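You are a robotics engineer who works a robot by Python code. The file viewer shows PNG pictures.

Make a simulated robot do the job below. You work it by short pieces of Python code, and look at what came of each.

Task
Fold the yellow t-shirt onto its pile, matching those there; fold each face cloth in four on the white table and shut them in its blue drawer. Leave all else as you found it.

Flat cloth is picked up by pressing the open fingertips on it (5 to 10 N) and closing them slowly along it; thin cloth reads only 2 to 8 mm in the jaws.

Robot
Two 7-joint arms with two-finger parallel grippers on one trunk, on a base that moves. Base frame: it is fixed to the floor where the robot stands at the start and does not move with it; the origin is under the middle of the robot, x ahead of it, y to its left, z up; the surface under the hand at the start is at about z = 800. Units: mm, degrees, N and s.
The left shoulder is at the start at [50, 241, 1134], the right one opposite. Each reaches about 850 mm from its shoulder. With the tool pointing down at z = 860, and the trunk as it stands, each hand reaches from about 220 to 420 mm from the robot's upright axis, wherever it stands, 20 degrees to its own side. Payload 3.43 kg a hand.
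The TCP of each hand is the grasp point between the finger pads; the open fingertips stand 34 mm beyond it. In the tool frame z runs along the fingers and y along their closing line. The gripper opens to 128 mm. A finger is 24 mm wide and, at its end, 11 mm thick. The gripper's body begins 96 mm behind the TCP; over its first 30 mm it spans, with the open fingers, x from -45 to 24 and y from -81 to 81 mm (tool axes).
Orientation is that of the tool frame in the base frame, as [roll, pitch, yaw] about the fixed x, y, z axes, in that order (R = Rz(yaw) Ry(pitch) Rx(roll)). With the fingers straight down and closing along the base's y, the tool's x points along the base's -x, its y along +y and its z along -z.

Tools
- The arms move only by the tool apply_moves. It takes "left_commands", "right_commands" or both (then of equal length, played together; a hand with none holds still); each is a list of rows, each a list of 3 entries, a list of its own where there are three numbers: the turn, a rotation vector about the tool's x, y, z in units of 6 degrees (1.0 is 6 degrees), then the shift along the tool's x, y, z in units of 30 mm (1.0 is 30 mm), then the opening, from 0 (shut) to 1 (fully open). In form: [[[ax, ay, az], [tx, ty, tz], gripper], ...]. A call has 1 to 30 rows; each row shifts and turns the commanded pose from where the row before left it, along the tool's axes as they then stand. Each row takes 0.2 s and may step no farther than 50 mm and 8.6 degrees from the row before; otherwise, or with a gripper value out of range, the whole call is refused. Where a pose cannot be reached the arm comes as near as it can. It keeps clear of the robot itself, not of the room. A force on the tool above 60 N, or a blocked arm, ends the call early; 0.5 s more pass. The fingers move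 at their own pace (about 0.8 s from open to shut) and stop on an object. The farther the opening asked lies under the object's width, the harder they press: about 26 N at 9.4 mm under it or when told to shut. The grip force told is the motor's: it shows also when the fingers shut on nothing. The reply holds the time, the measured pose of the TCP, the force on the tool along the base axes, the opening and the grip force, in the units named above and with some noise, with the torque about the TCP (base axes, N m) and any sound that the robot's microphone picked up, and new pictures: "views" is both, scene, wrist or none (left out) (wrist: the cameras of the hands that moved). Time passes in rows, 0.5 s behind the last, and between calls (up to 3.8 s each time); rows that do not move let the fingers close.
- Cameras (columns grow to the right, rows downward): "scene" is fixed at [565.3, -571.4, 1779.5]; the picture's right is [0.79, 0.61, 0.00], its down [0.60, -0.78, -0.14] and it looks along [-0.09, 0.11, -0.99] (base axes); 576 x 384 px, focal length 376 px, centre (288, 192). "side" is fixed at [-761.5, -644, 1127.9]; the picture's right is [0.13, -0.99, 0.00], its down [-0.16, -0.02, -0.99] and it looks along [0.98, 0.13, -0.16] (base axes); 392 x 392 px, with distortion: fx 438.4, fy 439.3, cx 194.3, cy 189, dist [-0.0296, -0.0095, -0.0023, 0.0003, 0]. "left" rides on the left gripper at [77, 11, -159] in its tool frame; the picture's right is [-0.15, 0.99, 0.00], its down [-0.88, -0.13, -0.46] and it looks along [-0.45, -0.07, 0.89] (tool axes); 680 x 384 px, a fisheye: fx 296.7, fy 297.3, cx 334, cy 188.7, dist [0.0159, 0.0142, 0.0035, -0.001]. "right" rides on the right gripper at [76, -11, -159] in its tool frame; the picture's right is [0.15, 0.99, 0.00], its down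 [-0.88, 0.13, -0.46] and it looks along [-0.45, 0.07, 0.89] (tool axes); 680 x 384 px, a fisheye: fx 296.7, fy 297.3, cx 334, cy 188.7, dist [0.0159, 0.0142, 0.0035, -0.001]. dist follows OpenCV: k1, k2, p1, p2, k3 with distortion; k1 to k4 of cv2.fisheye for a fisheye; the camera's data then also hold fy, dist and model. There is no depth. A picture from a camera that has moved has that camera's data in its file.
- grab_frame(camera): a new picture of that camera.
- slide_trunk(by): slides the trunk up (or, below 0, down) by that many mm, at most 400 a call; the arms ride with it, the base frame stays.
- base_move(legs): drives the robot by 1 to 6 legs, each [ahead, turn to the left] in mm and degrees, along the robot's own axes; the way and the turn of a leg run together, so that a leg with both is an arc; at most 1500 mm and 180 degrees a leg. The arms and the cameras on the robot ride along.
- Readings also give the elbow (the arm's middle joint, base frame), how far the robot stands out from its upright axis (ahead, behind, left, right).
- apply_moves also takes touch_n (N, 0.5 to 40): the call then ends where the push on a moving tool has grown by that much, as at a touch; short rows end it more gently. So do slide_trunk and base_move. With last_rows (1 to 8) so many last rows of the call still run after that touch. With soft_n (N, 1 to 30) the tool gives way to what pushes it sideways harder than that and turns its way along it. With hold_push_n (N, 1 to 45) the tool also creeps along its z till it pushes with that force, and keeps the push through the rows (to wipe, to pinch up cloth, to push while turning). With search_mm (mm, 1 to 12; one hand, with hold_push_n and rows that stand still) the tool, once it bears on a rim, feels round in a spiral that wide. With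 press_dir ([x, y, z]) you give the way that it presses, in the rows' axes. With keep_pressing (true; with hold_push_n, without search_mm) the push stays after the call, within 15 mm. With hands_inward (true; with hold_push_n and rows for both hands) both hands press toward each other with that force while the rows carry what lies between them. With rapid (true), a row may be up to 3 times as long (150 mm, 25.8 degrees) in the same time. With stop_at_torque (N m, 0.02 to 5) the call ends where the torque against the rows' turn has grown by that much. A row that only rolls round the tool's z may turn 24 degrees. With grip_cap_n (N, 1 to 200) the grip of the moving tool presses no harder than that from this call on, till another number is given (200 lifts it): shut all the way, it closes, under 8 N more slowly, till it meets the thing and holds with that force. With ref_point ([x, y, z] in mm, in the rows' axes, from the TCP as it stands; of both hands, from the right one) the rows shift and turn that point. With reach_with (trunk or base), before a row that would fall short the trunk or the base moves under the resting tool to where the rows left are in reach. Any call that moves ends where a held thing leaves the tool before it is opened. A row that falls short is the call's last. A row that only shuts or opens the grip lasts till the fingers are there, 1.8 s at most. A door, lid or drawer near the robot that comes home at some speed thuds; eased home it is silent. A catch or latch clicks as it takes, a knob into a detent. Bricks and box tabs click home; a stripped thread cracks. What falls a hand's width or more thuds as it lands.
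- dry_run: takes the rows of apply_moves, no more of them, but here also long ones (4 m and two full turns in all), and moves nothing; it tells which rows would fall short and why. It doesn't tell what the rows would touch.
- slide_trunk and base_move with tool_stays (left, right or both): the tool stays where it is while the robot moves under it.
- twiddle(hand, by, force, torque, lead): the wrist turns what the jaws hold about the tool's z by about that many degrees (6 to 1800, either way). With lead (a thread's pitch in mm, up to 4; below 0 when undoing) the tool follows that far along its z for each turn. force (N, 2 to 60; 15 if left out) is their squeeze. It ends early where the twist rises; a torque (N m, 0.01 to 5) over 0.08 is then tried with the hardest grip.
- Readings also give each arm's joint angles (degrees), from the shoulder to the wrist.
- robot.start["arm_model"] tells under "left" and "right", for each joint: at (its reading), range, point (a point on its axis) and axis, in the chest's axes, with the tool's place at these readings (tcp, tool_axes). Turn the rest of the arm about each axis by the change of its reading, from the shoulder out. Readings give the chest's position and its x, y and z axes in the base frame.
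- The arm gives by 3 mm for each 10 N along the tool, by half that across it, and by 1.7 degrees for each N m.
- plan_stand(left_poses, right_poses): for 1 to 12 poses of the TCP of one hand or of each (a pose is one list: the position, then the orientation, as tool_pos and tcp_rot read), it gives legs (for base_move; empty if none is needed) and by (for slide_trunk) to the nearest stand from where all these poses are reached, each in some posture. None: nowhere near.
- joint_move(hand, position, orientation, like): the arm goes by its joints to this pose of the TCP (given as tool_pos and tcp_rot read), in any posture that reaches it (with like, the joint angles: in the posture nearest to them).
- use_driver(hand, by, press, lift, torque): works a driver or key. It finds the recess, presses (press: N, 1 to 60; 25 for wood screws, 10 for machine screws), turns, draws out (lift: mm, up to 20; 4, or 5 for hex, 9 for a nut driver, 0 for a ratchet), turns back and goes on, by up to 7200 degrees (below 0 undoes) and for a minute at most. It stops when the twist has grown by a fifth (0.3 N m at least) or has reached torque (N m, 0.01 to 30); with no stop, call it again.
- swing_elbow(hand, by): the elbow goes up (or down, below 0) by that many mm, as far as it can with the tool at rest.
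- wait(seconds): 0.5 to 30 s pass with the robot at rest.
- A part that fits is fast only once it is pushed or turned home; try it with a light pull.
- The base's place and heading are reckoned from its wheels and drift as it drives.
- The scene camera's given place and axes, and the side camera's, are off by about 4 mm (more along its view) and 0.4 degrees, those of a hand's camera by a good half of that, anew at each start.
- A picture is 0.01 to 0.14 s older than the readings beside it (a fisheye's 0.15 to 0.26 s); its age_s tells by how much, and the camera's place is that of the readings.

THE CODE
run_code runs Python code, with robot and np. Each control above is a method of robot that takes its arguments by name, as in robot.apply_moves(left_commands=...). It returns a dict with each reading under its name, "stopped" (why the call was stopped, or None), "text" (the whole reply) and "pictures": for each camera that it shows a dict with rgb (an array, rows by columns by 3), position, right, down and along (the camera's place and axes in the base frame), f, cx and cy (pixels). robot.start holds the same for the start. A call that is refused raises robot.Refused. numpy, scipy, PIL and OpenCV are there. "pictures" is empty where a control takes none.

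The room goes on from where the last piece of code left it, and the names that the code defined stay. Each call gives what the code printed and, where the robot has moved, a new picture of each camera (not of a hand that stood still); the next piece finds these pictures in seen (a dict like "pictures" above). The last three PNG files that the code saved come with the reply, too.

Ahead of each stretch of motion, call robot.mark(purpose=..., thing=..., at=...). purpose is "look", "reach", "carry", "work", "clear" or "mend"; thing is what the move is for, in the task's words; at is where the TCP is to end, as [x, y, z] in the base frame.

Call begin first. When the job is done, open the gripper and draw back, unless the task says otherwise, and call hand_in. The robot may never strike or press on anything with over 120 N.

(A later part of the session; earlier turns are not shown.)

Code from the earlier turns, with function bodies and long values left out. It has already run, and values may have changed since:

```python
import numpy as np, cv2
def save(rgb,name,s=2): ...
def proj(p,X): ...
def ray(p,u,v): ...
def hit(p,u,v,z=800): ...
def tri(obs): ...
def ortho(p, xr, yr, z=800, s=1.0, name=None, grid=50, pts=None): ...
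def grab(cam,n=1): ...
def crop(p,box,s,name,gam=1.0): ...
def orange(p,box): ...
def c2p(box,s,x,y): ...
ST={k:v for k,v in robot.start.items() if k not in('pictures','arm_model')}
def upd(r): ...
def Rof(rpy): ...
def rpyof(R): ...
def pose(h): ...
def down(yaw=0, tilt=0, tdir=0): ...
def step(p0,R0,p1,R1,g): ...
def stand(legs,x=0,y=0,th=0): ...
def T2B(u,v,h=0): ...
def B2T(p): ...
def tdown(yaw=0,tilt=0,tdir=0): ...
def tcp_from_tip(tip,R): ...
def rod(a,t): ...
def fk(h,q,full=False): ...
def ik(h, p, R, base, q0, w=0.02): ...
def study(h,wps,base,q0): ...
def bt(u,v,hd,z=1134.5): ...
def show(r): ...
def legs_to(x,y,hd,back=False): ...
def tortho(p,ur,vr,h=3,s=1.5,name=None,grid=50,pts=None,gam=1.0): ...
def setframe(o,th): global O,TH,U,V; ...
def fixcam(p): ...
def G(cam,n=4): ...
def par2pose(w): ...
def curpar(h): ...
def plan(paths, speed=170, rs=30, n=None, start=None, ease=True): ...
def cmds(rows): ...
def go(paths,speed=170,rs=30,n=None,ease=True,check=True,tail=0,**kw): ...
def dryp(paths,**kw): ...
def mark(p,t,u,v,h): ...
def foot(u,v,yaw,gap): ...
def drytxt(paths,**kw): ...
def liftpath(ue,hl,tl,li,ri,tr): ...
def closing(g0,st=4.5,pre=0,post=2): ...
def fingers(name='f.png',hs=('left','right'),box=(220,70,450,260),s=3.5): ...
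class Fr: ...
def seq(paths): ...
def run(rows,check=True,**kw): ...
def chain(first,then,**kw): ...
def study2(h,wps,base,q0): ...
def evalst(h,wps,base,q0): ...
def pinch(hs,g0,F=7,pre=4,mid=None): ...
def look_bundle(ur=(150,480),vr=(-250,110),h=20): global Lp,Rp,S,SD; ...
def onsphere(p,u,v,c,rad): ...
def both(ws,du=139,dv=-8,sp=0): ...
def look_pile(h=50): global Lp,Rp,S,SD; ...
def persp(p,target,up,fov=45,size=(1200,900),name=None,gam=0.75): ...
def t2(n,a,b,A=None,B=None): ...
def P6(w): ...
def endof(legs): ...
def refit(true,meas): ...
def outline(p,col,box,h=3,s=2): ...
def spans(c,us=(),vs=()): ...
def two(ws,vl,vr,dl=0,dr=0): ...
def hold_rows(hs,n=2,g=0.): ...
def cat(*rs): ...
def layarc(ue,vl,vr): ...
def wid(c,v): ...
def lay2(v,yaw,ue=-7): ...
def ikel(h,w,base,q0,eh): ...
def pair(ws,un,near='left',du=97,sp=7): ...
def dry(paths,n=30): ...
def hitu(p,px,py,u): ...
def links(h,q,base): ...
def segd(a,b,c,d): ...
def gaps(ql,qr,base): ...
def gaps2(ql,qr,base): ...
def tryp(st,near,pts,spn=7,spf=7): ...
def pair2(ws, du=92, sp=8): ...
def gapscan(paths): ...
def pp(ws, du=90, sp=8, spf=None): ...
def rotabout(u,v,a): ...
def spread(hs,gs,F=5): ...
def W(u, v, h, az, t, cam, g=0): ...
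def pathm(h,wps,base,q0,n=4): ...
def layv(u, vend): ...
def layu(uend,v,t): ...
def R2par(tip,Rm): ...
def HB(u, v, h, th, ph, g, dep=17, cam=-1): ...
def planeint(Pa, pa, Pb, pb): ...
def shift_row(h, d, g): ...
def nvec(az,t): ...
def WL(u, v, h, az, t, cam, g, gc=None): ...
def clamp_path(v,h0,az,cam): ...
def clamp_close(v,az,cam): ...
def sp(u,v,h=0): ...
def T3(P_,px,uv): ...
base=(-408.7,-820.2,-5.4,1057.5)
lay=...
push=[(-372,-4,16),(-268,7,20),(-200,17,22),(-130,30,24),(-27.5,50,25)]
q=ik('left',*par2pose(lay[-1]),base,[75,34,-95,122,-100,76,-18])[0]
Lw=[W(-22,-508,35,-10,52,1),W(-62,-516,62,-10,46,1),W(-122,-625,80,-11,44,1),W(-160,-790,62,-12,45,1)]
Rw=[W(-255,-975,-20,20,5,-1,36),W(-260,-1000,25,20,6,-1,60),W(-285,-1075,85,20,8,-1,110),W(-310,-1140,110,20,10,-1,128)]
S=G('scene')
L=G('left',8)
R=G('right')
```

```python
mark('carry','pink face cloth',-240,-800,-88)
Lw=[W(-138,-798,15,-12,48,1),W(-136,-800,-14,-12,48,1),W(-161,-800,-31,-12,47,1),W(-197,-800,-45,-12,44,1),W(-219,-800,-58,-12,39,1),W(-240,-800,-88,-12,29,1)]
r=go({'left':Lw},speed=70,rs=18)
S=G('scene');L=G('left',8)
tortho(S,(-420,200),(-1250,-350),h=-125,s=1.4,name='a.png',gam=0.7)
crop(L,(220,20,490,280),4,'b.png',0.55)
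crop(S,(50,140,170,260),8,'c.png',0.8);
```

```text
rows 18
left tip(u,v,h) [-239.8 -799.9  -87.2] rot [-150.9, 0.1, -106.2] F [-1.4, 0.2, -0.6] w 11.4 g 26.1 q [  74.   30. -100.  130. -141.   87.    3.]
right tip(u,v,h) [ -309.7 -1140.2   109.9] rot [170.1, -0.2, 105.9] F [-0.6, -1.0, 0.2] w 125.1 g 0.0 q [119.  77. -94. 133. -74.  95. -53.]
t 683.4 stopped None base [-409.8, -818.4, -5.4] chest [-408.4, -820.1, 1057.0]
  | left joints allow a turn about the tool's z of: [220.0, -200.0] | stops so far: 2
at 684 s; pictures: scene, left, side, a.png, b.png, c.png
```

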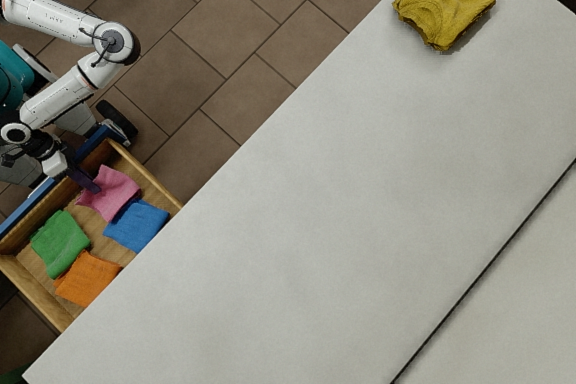

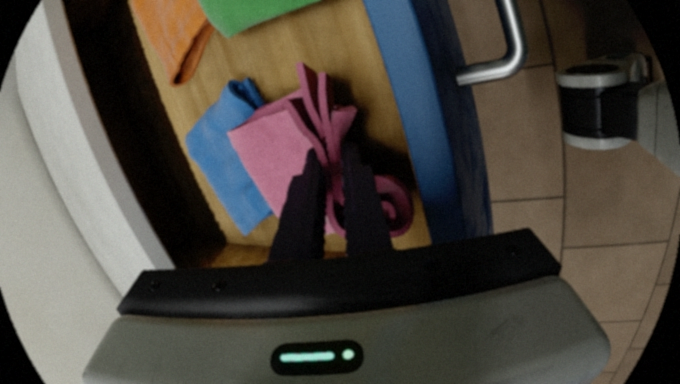

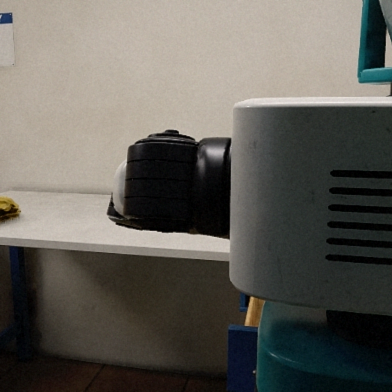

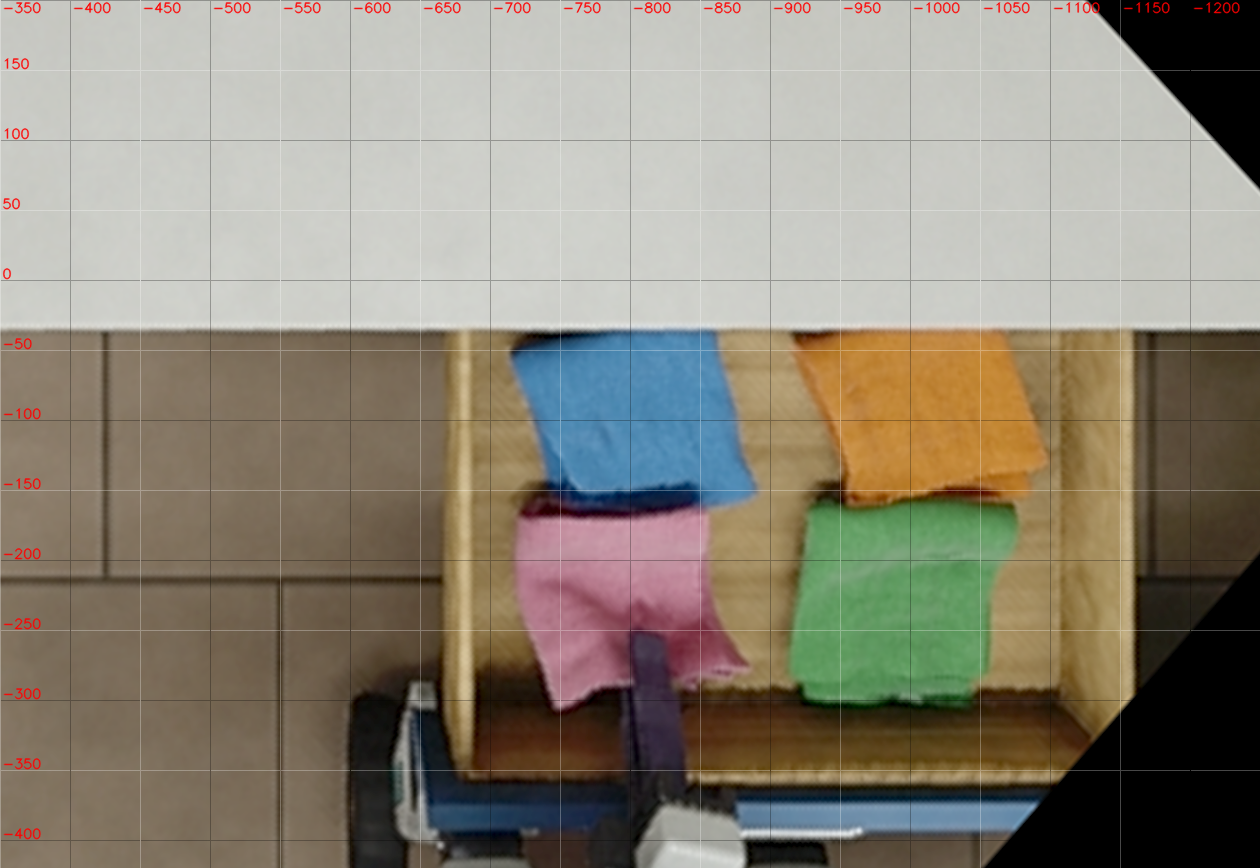

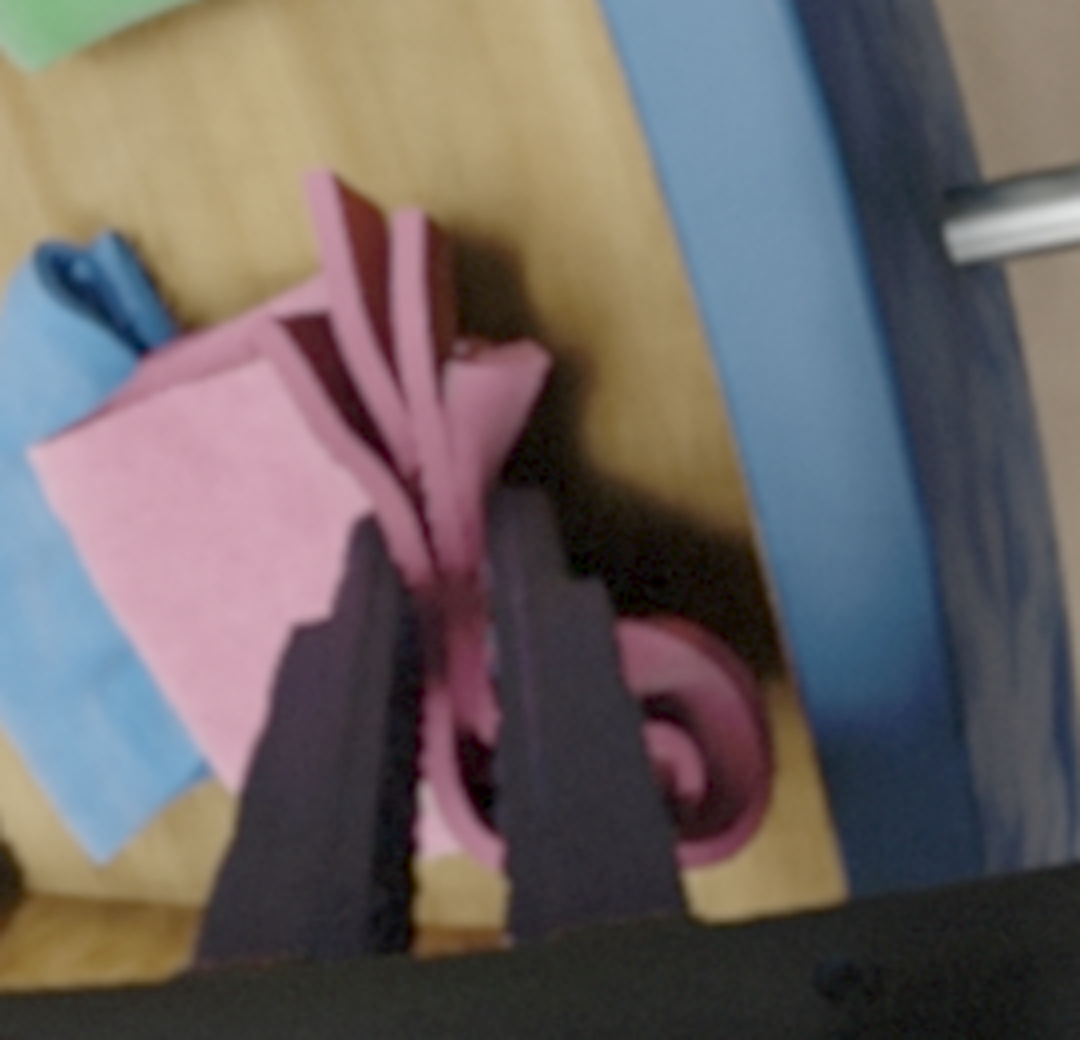

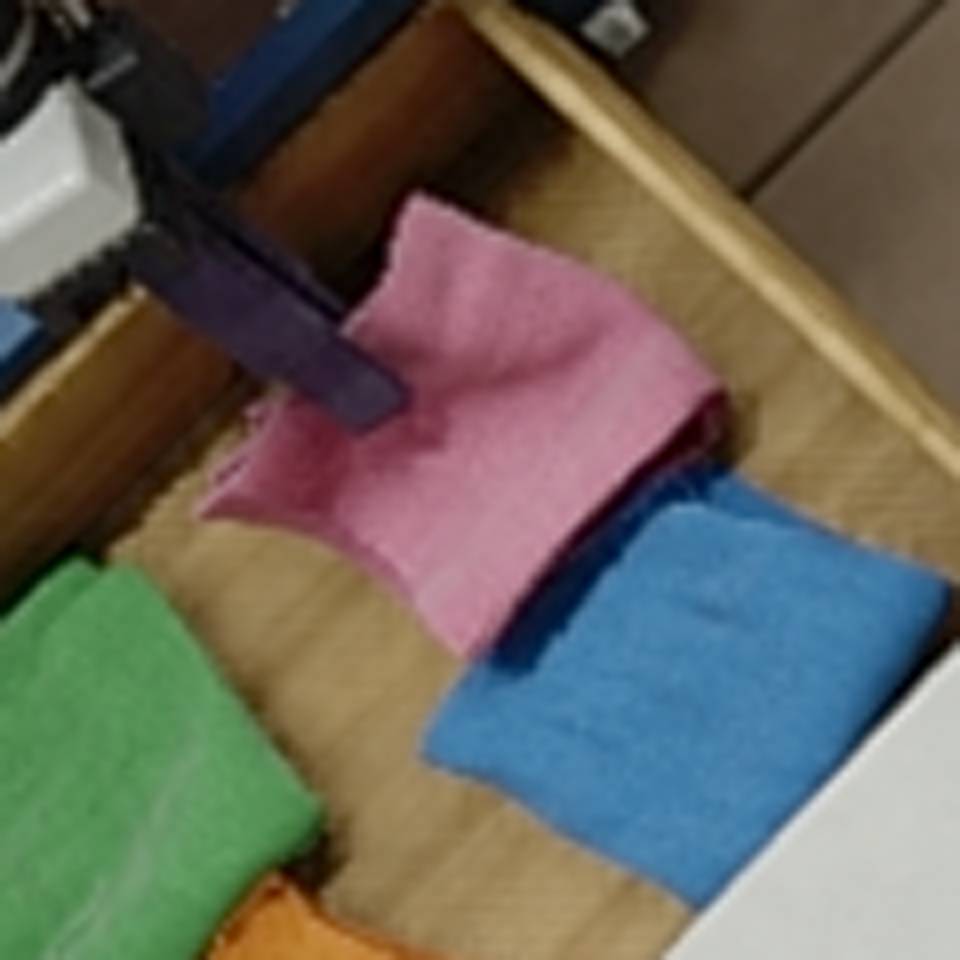

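```python
mark('carry','pink face cloth',-245,-799,-118)
r=go({'left':[W(-244,-799,-105,-12,22,1),W(-245,-798,-118,-12,17,1)]},speed=45,rs=15)
mark('clear','pink face cloth',-262,-798,-40)
w=[(-246,-798,-119,-12,16,20),(-248,-798,-119,-12,13,28),(-253,-798,-118,-11,9,28),(-259,-798,-117,-10,5,28),(-264,-798,-115,-9,2,28),(-266,-798,-109,-8,0.5,28),(-266,-798,-95,-8,0.5,28),(-265,-799,-70,-8,1,28),(-265,-802,-40,-8,1,28)]
r=run(seq({'left':[W(*x[:5],1,x[5]) for x in w]}))
S=G('scene');L=G('left',8)
tortho(S,(-420,200),(-1250,-350),h=-125,s=1.4,name='a.png',gam=0.7)
crop(L,(120,0,560,290),2.8,'b.png',0.55)
crop(S,(50,140,170,260),8,'c.png',0.8);
```

```text
rows 7
left tip(u,v,h) [-245.5 -798.3 -116.8] rot [-163.2, 0.1, -106.2] F [-3.0, -0.5, 2.9] w 11.4 g 26.4 q [  74.   29.  -97.  121. -127.   83.   -6.]
right tip(u,v,h) [ -309.8 -1140.2   109.9] rot [170.1, -0.2, 105.9] F [-0.6, -1.0, 0.1] w 125.1 g 0.0 q [119.  77. -94. 133. -74.  95. -53.]
t 685.6 stopped None base [-409.8, -818.4, -5.4] chest [-408.6, -820.1, 1057.0]
  | left joints allow a turn about the tool's z of: [200.0, -220.0] | stops so far: 2
rows 9
left tip(u,v,h) [-265.1 -801.7  -41.2] rot [-178.9, 0.2, -102.0] F [-0.7, -0.4, 0.0] w 27.6 g 0.1 q [ 81.  25. -86. 113. -98.  93. -10.]
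right tip(u,v,h) [ -309.6 -1140.1   109.8] rot [170.1, -0.2, 105.9] F [-0.8, -1.1, 0.2] w 125.1 g 0.0 q [119.  77. -94. 133. -74.  95. -53.]
t 687.9 stopped None base [-409.8, -818.4, -5.4] chest [-408.3, -820.1, 1056.9]
  | left joints allow a turn about the tool's z of: [160.0, -180.0] | stops so far: 2
at 688 s; pictures: scene, left, side, a.png, b.png, c.png
```

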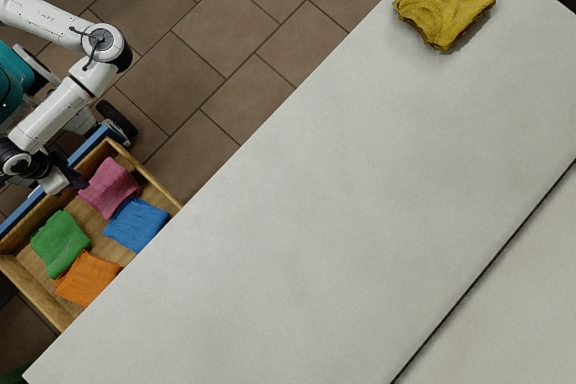

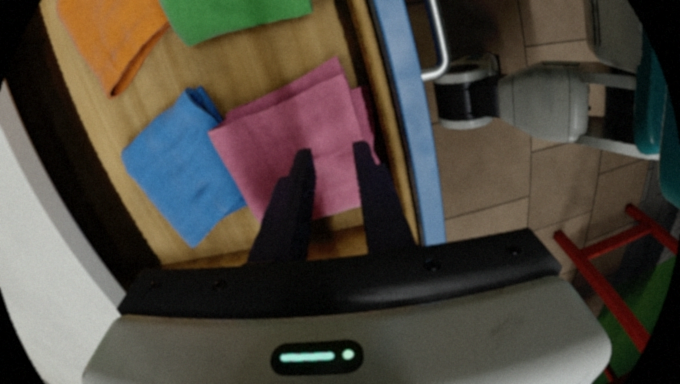

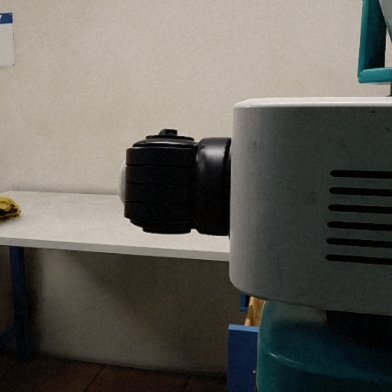

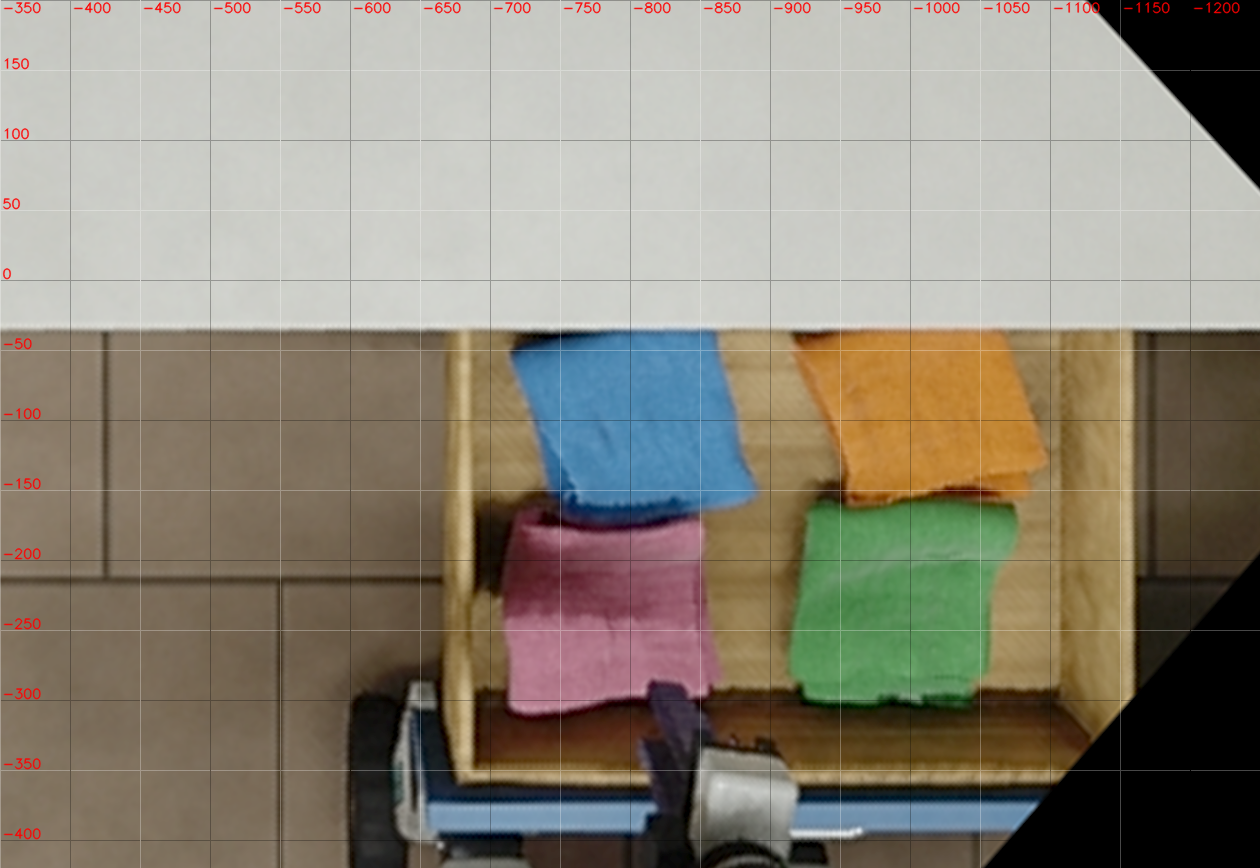

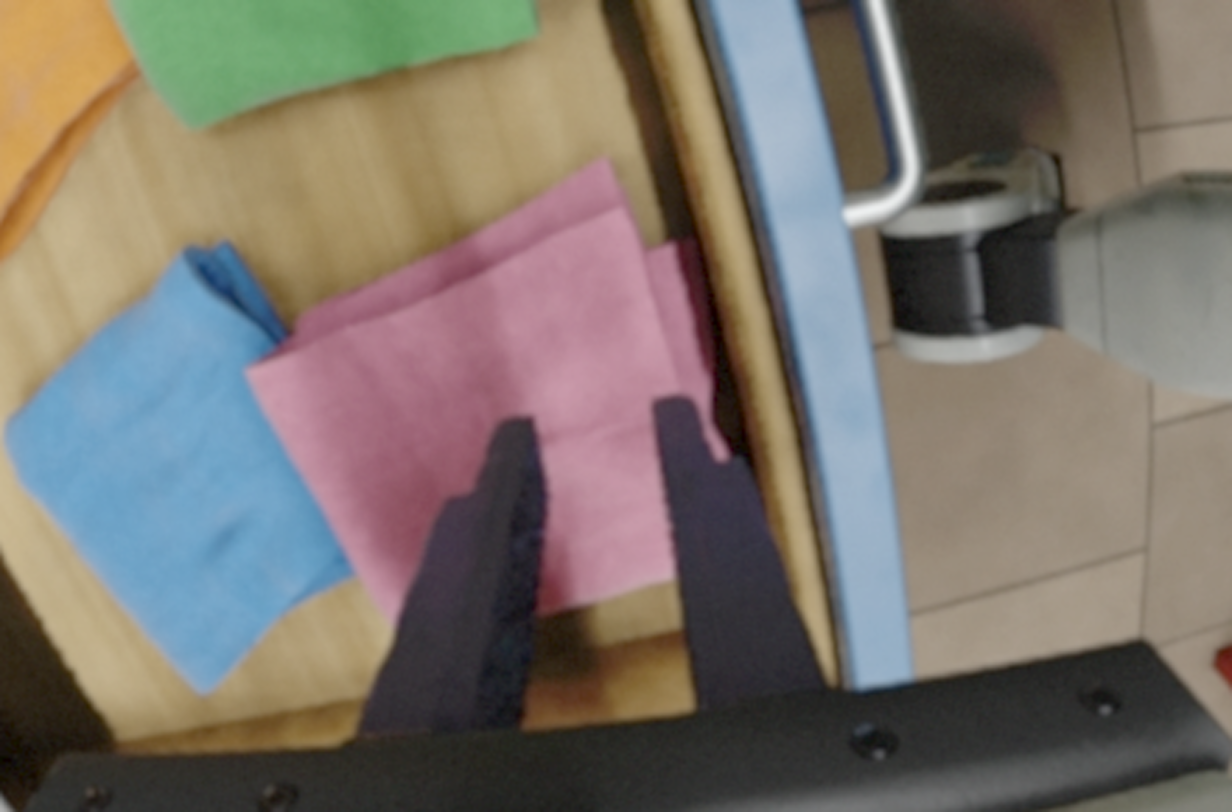

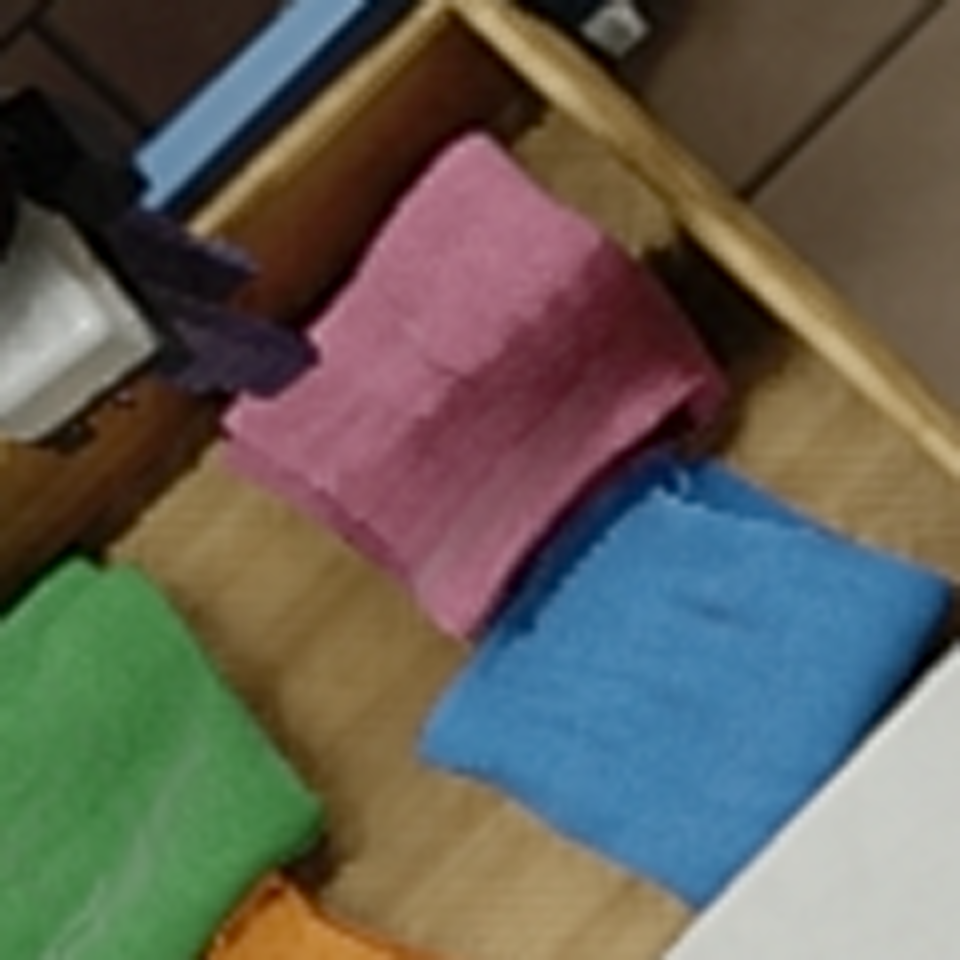

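```python
R=G('right',8)
X,e=tri([(L,120+247/2.8-.5,372/2.8-.5),(S,50+462/8-.5,140+640/8-.5)]); print('pink far right top',np.round(B2T(X)),e)
X,e=tri([(L,120+607/2.8-.5,160/2.8-.5),(S,50+222/8-.5,140+455/8-.5)]); print('pink 3rd corner',np.round(B2T(X)),e)
for nm,(x,y,h) in dict(top=(625,205,-120),third=(607,160,-123),low=(695,240,-133)).items(): print(nm,np.round(B2T(hit(L,120+x/2.8-.5,y/2.8-.5,800+h))))
X,e=tri([(L,120+200/2.8-.5,128/2.8-.5),(S,50+318/8-.5,140+812/8-.5)]); print('green far left',np.round(B2T(X)),e)
X,e=tri([(R,330+460/5-.5,508/5-.5),(S,52.5,278.5)]); print('green far right',np.round(B2T(X)),e)
tortho(L,(-430,-280),(-980,-680),h=-88,s=3.5,name='b.png',gam=0.7,grid=20)
crop(S,(20,190,140,320),8,'a.png',0.8)
print(B2T(np.array(L['position'])))
```

```text
pink far right top [-157. -842.  -91.] [array([0., 0.]), array([-0.,  0.])]
pink 3rd corner [-286. -865. -125.] [array([1.4, 1.2]), array([-0.2,  0.6])]
top [-286. -851. -120.]
third [-285. -866. -123.]
low [-306. -832. -133.]
green far left [-161. -925. -116.] [array([-0.9, -1.2]), array([ 0.3, -0.4])]
green far right [ -157. -1063.  -105.] [array([0. , 1.1]), array([ 0.3, -0.6])]
[-290.43954127 -875.36600711  151.4       ]
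at 688 s; pictures: b.png, a.png
```

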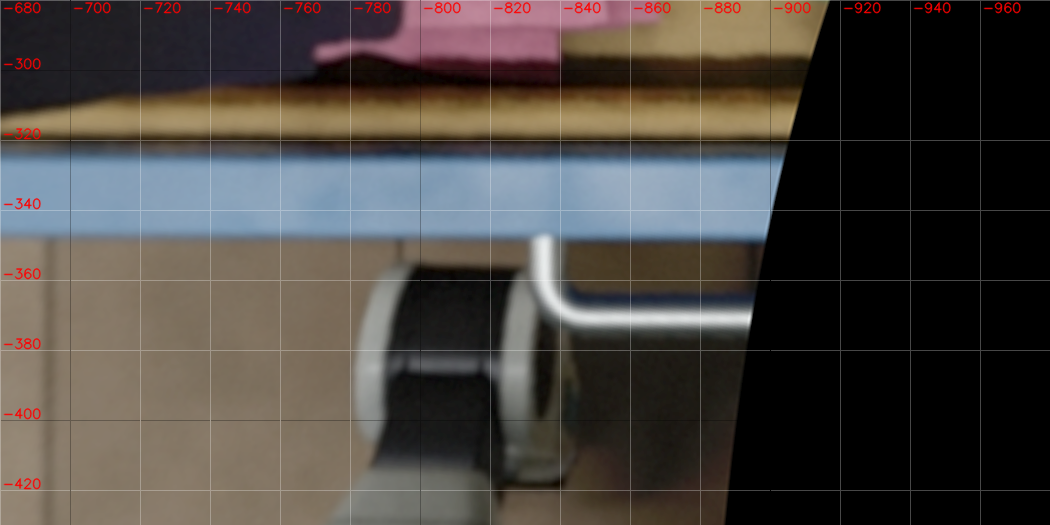

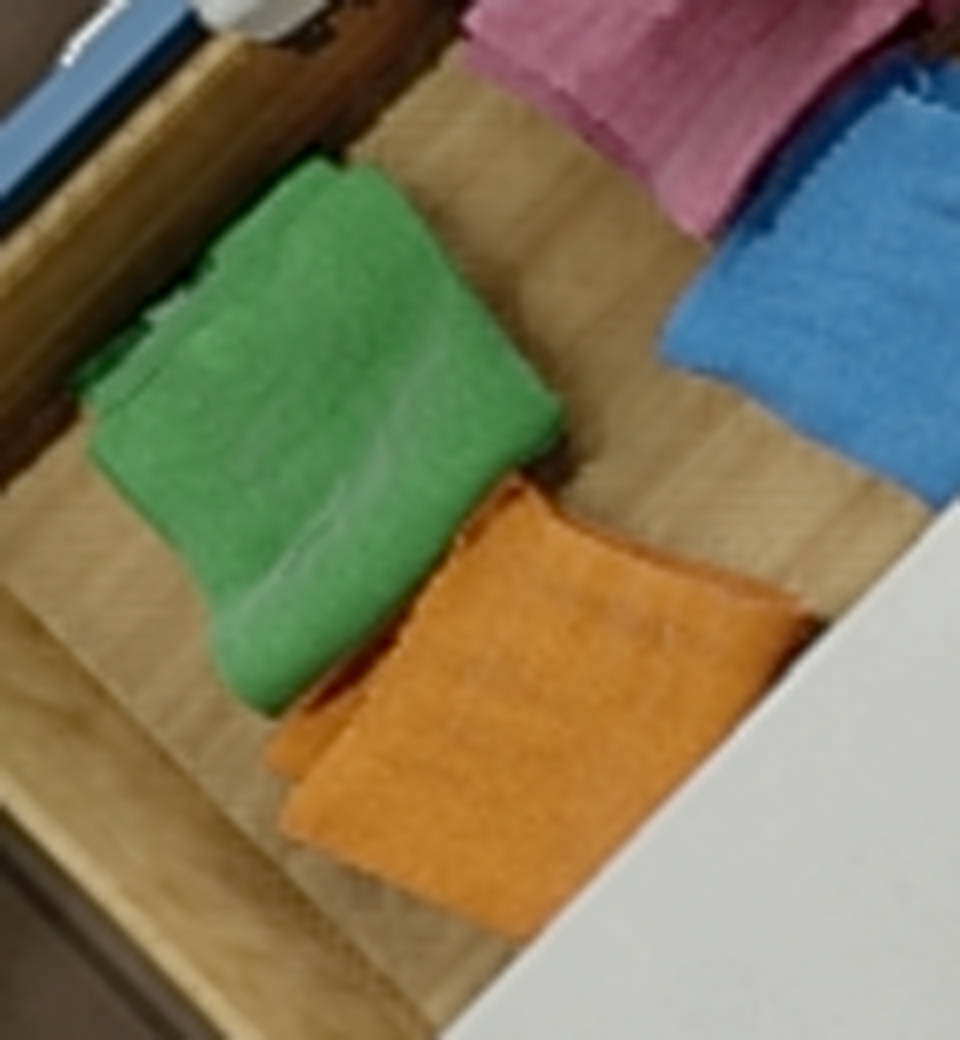

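```python
mark('reach','blue drawer handle',-371,-877,-105)
Lw=[W(-282,-815,-8,-60,5,1,30)[:3]+(86,0,-5,30),(-335,-848,0,89,-1,-11,30),HB(-374,-864,-10,-2,-16,30,18,1),HB(-375,-870,-55,-2,-16,30,18,1),HB(-375,-872,-88,-2,-16,30,18,1)]
r=go({'left':Lw},speed=120,rs=25)
if r is not None and r['stopped'] is None:
    r=run(seq({'left':[HB(-372,-872,-88,-2,-16,18,18,1),HB(-370,-872,-88,-2,-16,0,18,1),HB(-370,-872,-88,-2,-16,0,18,1),HB(-370,-872,-88,-2,-16,0,18,1)]}))
L=G('left');S=G('scene')
crop(L,(120,0,560,290),2.5,'b.png',0.6);
```

```text
rows 12
left tip(u,v,h) [-375.3 -877.2 -105.4] rot [177.8, -16.3, -93.5] F [-1.0, 0.3, 1.4] w 30.6 g 0.1 q [  67.   25.  -92.  127. -115.   77.   13.]
right tip(u,v,h) [ -309.7 -1140.2   109.9] rot [170.1, -0.2, 105.9] F [-1.3, -1.5, 0.4] w 125.1 g 0.0 q [119.  77. -94. 133. -74.  95. -53.]
t 690.8 stopped None base [-409.8, -818.4, -5.4] chest [-408.4, -820.1, 1057.1]
  | left joints allow a turn about the tool's z of: [200.0, -180.0] | stops so far: 2
rows 4
left tip(u,v,h) [-369.9 -876.8 -105.6] rot [178.2, -15.9, -93.2] F [-0.3, 0.6, 1.1] w 11.7 g 25.8 q [  68.   25.  -92.  126. -115.   77.   13.]
right tip(u,v,h) [ -309.6 -1140.2   109.8] rot [170.1, -0.2, 105.9] F [-1.3, -1.4, 0.3] w 125.1 g 0.0 q [119.  77. -94. 133. -74.  95. -53.]
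t 691.8 stopped None base [-409.8, -818.4, -5.4] chest [-408.3, -820.1, 1057.1]
  | left joints allow a turn about the tool's z of: [200.0, -180.0] | stops so far: 2
at 692 s; pictures: scene, left, side, b.png
```

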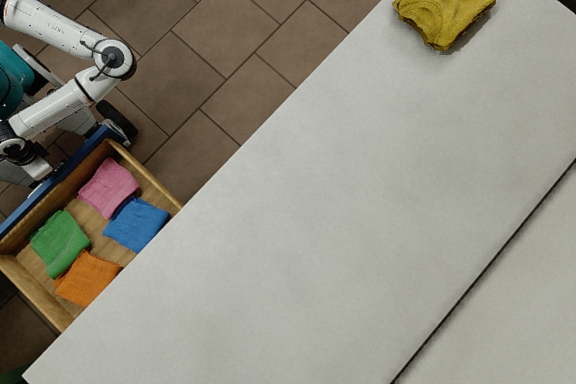

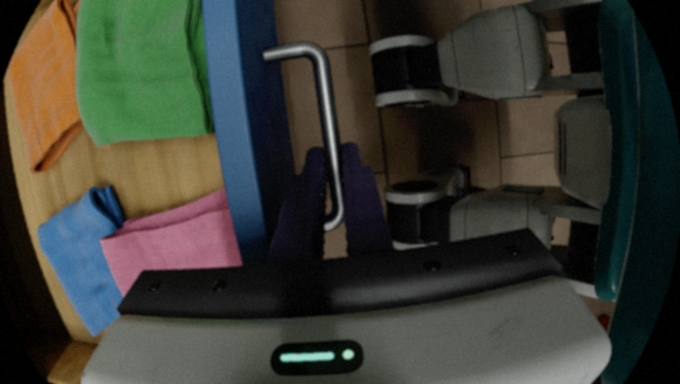

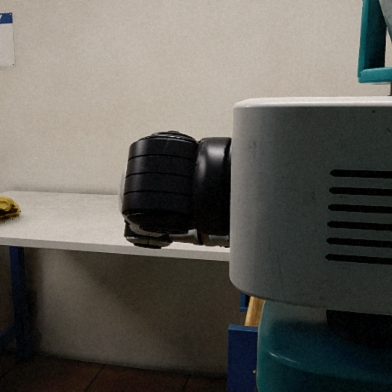

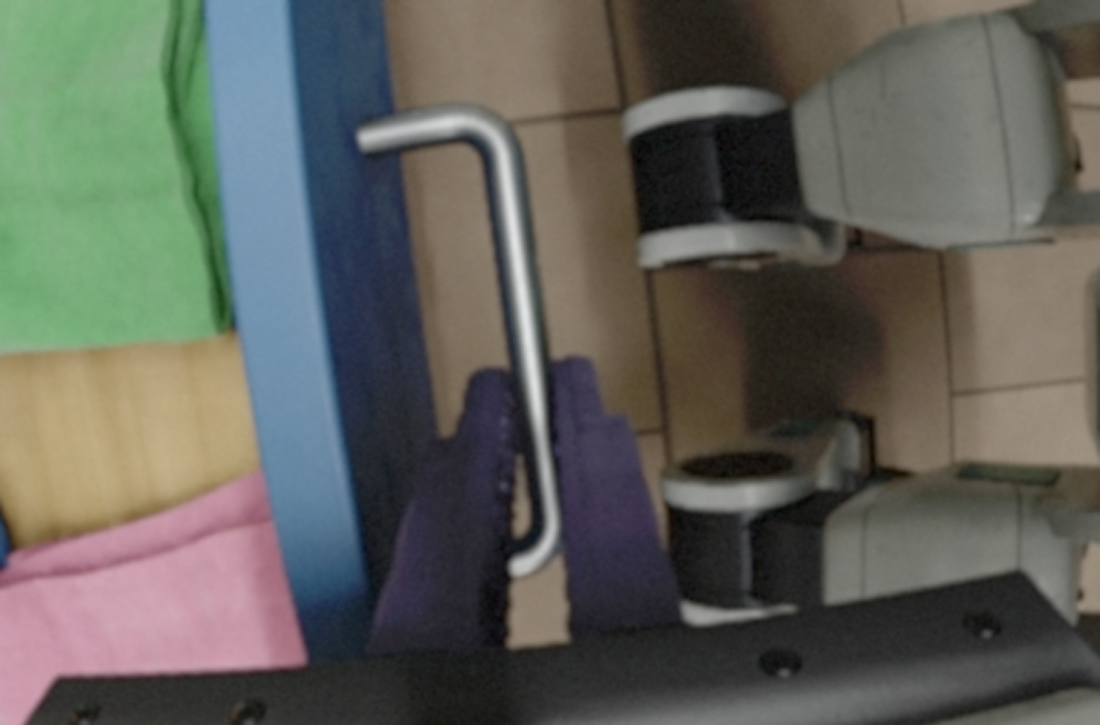

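```python
mark('work','blue drawer',-17,-877,-102)
Lw=[HB(u,-872,-88,th,-16,0,18,1) for u,th in [(-270,8),(-200,16),(-130,24),(-44,36)]]
r=go({'left':Lw},speed=105,rs=25)
if r is not None and r['stopped'] is None:
    print(r['text'][-600:])
    r=run(seq({'left':[HB(u,-872,-88,36,-16,0,18,1) for u in (-39,-34,-30,-27,-24,-21)]}),touch_n=18)
    print(r['text'])
L=G('left');S=G('scene');R=G('right')
crop(L,(0,0,680,384),1.8,'b.png',0.6); crop(R,(0,0,680,384),1.8,'c.png',0.6);
```

```text
rows 19
left tip(u,v,h) [ -41.9 -877.  -105.1] rot [-144.2, -12.9, -102.9] F [-16.3, 6.7, -1.5] w 11.7 g 25.7 q [  72.   20.  -94.   88. -138.   56.  -11.]
right tip(u,v,h) [ -310.3 -1139.7   110.4] rot [170.0, -0.2, 105.9] F [-1.2, -1.5, 0.3] w 125.1 g 0.0 q [119.  76. -94. 133. -74.  95. -53.]
t 696.0 stopped None base [-409.8, -818.4, -5.4] chest [-409.2, -819.7, 1056.5]
  | left joints allow a turn about the tool's z of: [210.0, -220.0] | stops so far: 2
ght_tcp_rot: [170.0, -0.2, 105.9]
right_contact_force: [-1.2, -1.5, 0.3]
right_ft_torque: [0.28, -0.19, -0.04]
right_width: 125.1
right_grasp_force: 0.0
right_joint angles: [119.3, 76.5, -93.7, 133.1, -73.6, 95.1, -53.1]
right_elbow: [-328.0, -1368.0, 1100.0]
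left joints allow a turn about the tool's z of: [210.0, -220.0]
trunk travel left (down, up): [-228.0, 173.0]
robot x, y, heading: [-409.8, -818.4, -5.4]
stands out: [620.0, 280.0, 390.0, 600.0]
chest position: [-409.2, -819.7, 1056.5]
chest axes: [[0.9958, -0.0918, 0.001], [0.0918, 0.9958, -0.0005], [-0.001, 0.0005, 1.0]]
stops so far: 2
rows 6
left tip(u,v,h) [ -15.1 -877.2 -105. ] rot [-143.5, -13.1, -103.5] F [-24.0, 10.1, -0.8] w 11.7 g 25.9 q [  73.   18.  -93.   82. -136.   52.  -15.]
right tip(u,v,h) [ -310.5 -1139.7   110.5] rot [170.0, -0.2, 105.9] F [-1.1, -1.6, 0.3] w 125.1 g 0.0 q [119.  76. -94. 133. -74.  95. -53.]
t 697.8 stopped None base [-410.0, -818.4, -5.4] chest [-409.4, -819.6, 1056.6]
  | left joints allow a turn about the tool's z of: [200.0, -220.0] | heard: thud | stops so far: 2
clock: 697.8
left_tool_pos: [197.6, -878.8, 721.6]
left_tcp_rot: [-143.5, -13.1, -103.5]
left_contact_force: [-24.0, 10.1, -0.8]
left_ft_torque: [-0.71, -0.08, 0.79]
left_width: 11.7
left_grasp_force: 25.9
left_joint angles: [72.9, 18.1, -93.4, 81.6, -135.5, 52.2, -15.3]
left_elbow: [-44.0, -534.0, 967.0]
right_tool_pos: [-103.0, -1132.3, 944.0]
right_tcp_rot: [170.0, -0.2, 105.9]
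right_contact_force: [-1.1, -1.6, 0.3]
right_ft_torque: [0.28, -0.18, 0.0]
right_width: 125.1
right_grasp_force: 0.0
right_joint angles: [119.3, 76.5, -93.7, 133.1, -73.6, 95.1, -53.1]
right_elbow: [-328.0, -1368.0, 1100.0]
left joints allow a turn about the tool's z of: [200.0, -220.0]
trunk travel left (down, up): [-228.0, 173.0]
robot x, y, heading: [-410.0, -818.4, -5.4]
stands out: [640.0, 280.0, 380.0, 600.0]
chest position: [-409.4, -819.6, 1056.6]
chest axes: [[0.9958, -0.0917, 0.0012], [0.0917, 0.9958, -0.0005], [-0.0011, 0.0006, 1.0]]
heard: thud
stops so far: 2
at 698 s; pictures: scene, left, side, b.png, c.png
```

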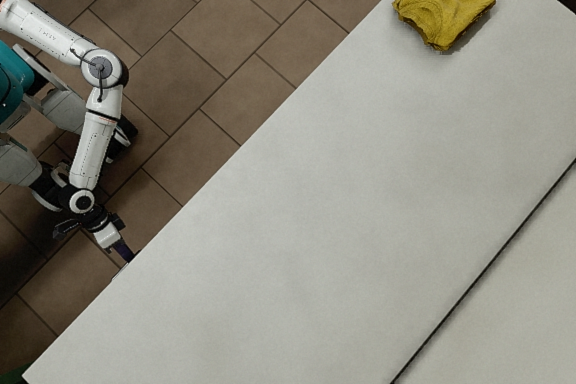

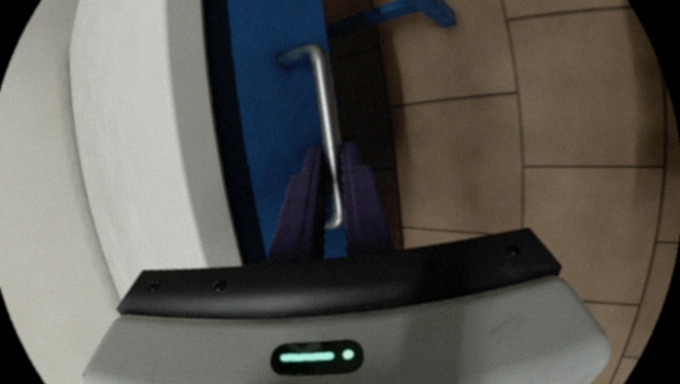

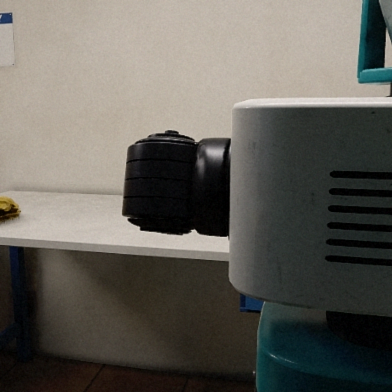

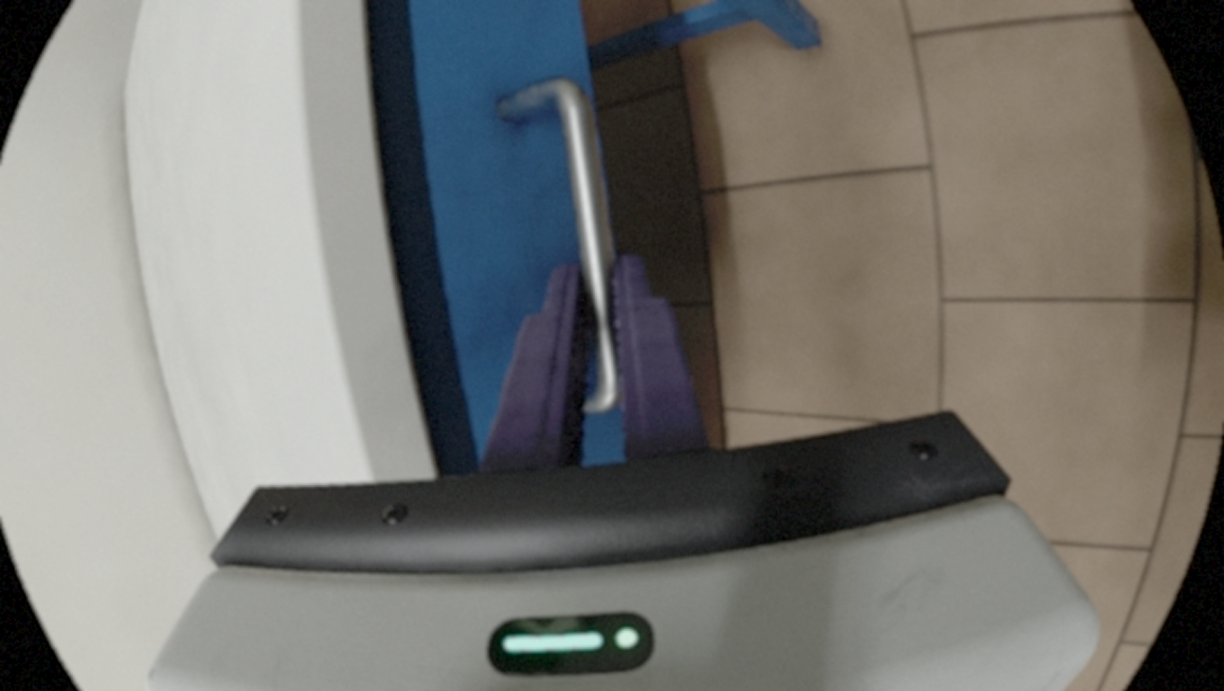

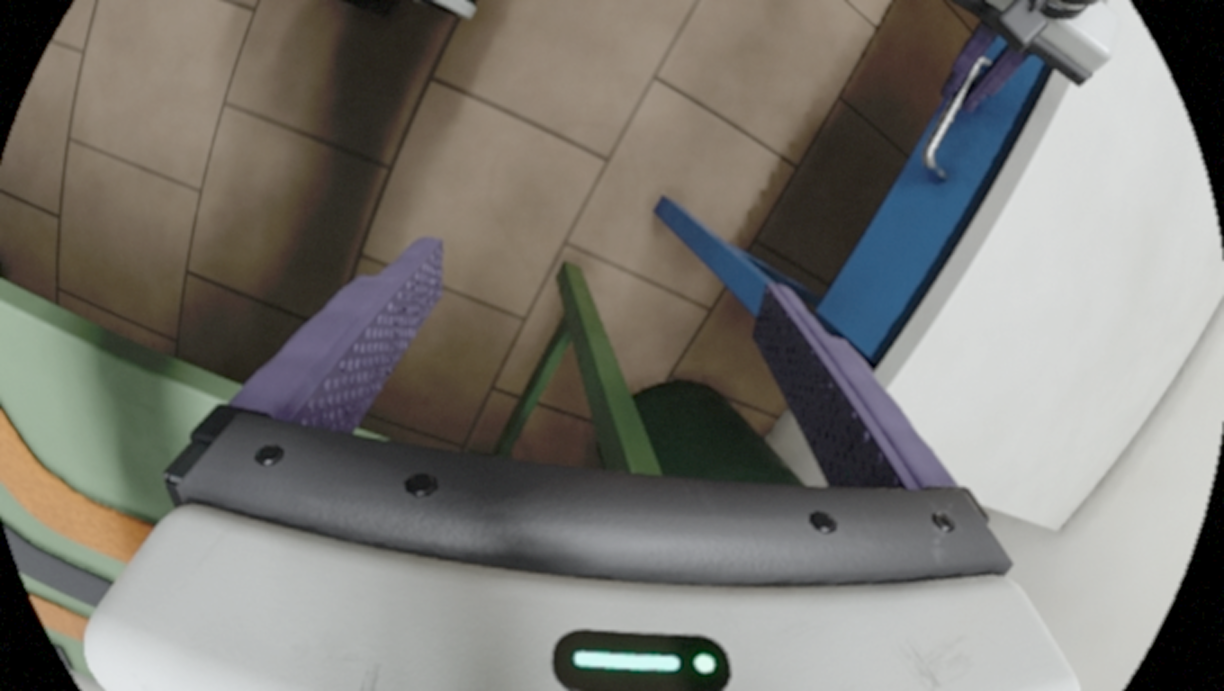

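```python
mark('clear','blue drawer',-250,-700,110)
ax=np.array([-0.565,0.276,0.778])
rows=[shift_row('left',(-5,0,-2),0),shift_row('left',(-5,0,-2),0),shift_row('left',(0,0,0),25),shift_row('left',ax*6,27),shift_row('left',ax*14,28),shift_row('left',ax*20,28)]
r=run({'left':rows})
if r is not None and r['stopped'] is None:
    r=go({'left':[(-85,-845,-20,84,30,-16,50),(-170,-780,55,80,22,-12,100),(-250,-700,110,78,14,-6,128)]},speed=170,rs=25)
S=G('scene');L=G('left');R=G('right');SD=G('side')
crop(L,(0,0,680,384),1.8,'a.png',0.6); crop(R,(400,0,680,250),4,'b.png',0.6); crop(S,(370,0,520,80),7,'c.png',0.8);
```

```text
rows 6
left tip(u,v,h) [ -37.4 -866.8  -72.9] rot [-142.0, -12.9, -104.6] F [-2.7, 0.1, -1.3] w 27.9 g 0.2 q [  75.   23.  -92.   93. -138.   57.  -12.]
right tip(u,v,h) [ -309.6 -1140.2   109.8] rot [170.1, -0.2, 105.9] F [-0.8, -1.1, 0.5] w 125.1 g 0.0 q [119.  77. -94. 133. -74.  95. -53.]
t 699.7 stopped None base [-409.8, -818.4, -5.4] chest [-408.3, -820.1, 1056.5]
  | left joints allow a turn about the tool's z of: [210.0, -220.0] | stops so far: 2
rows 12
left tip(u,v,h) [-250.2 -700.7  109.9] rot [-164.8, -2.9, -106.3] F [-1.4, 1.1, -0.7] w 126.3 g 0.1 q [100.  51. -76. 129. -84.  94. -22.]
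right tip(u,v,h) [ -309.7 -1140.1   109.9] rot [170.1, -0.2, 105.9] F [-0.8, -1.2, 0.6] w 125.1 g 0.0 q [119.  76. -94. 133. -74.  95. -53.]
t 702.5 stopped None base [-409.8, -818.4, -5.4] chest [-408.4, -820.0, 1056.5]
  | left joints allow a turn about the tool's z of: [150.0, -190.0] | stops so far: 2
at 702 s; pictures: scene, left, side, a.png, b.png, c.png
```

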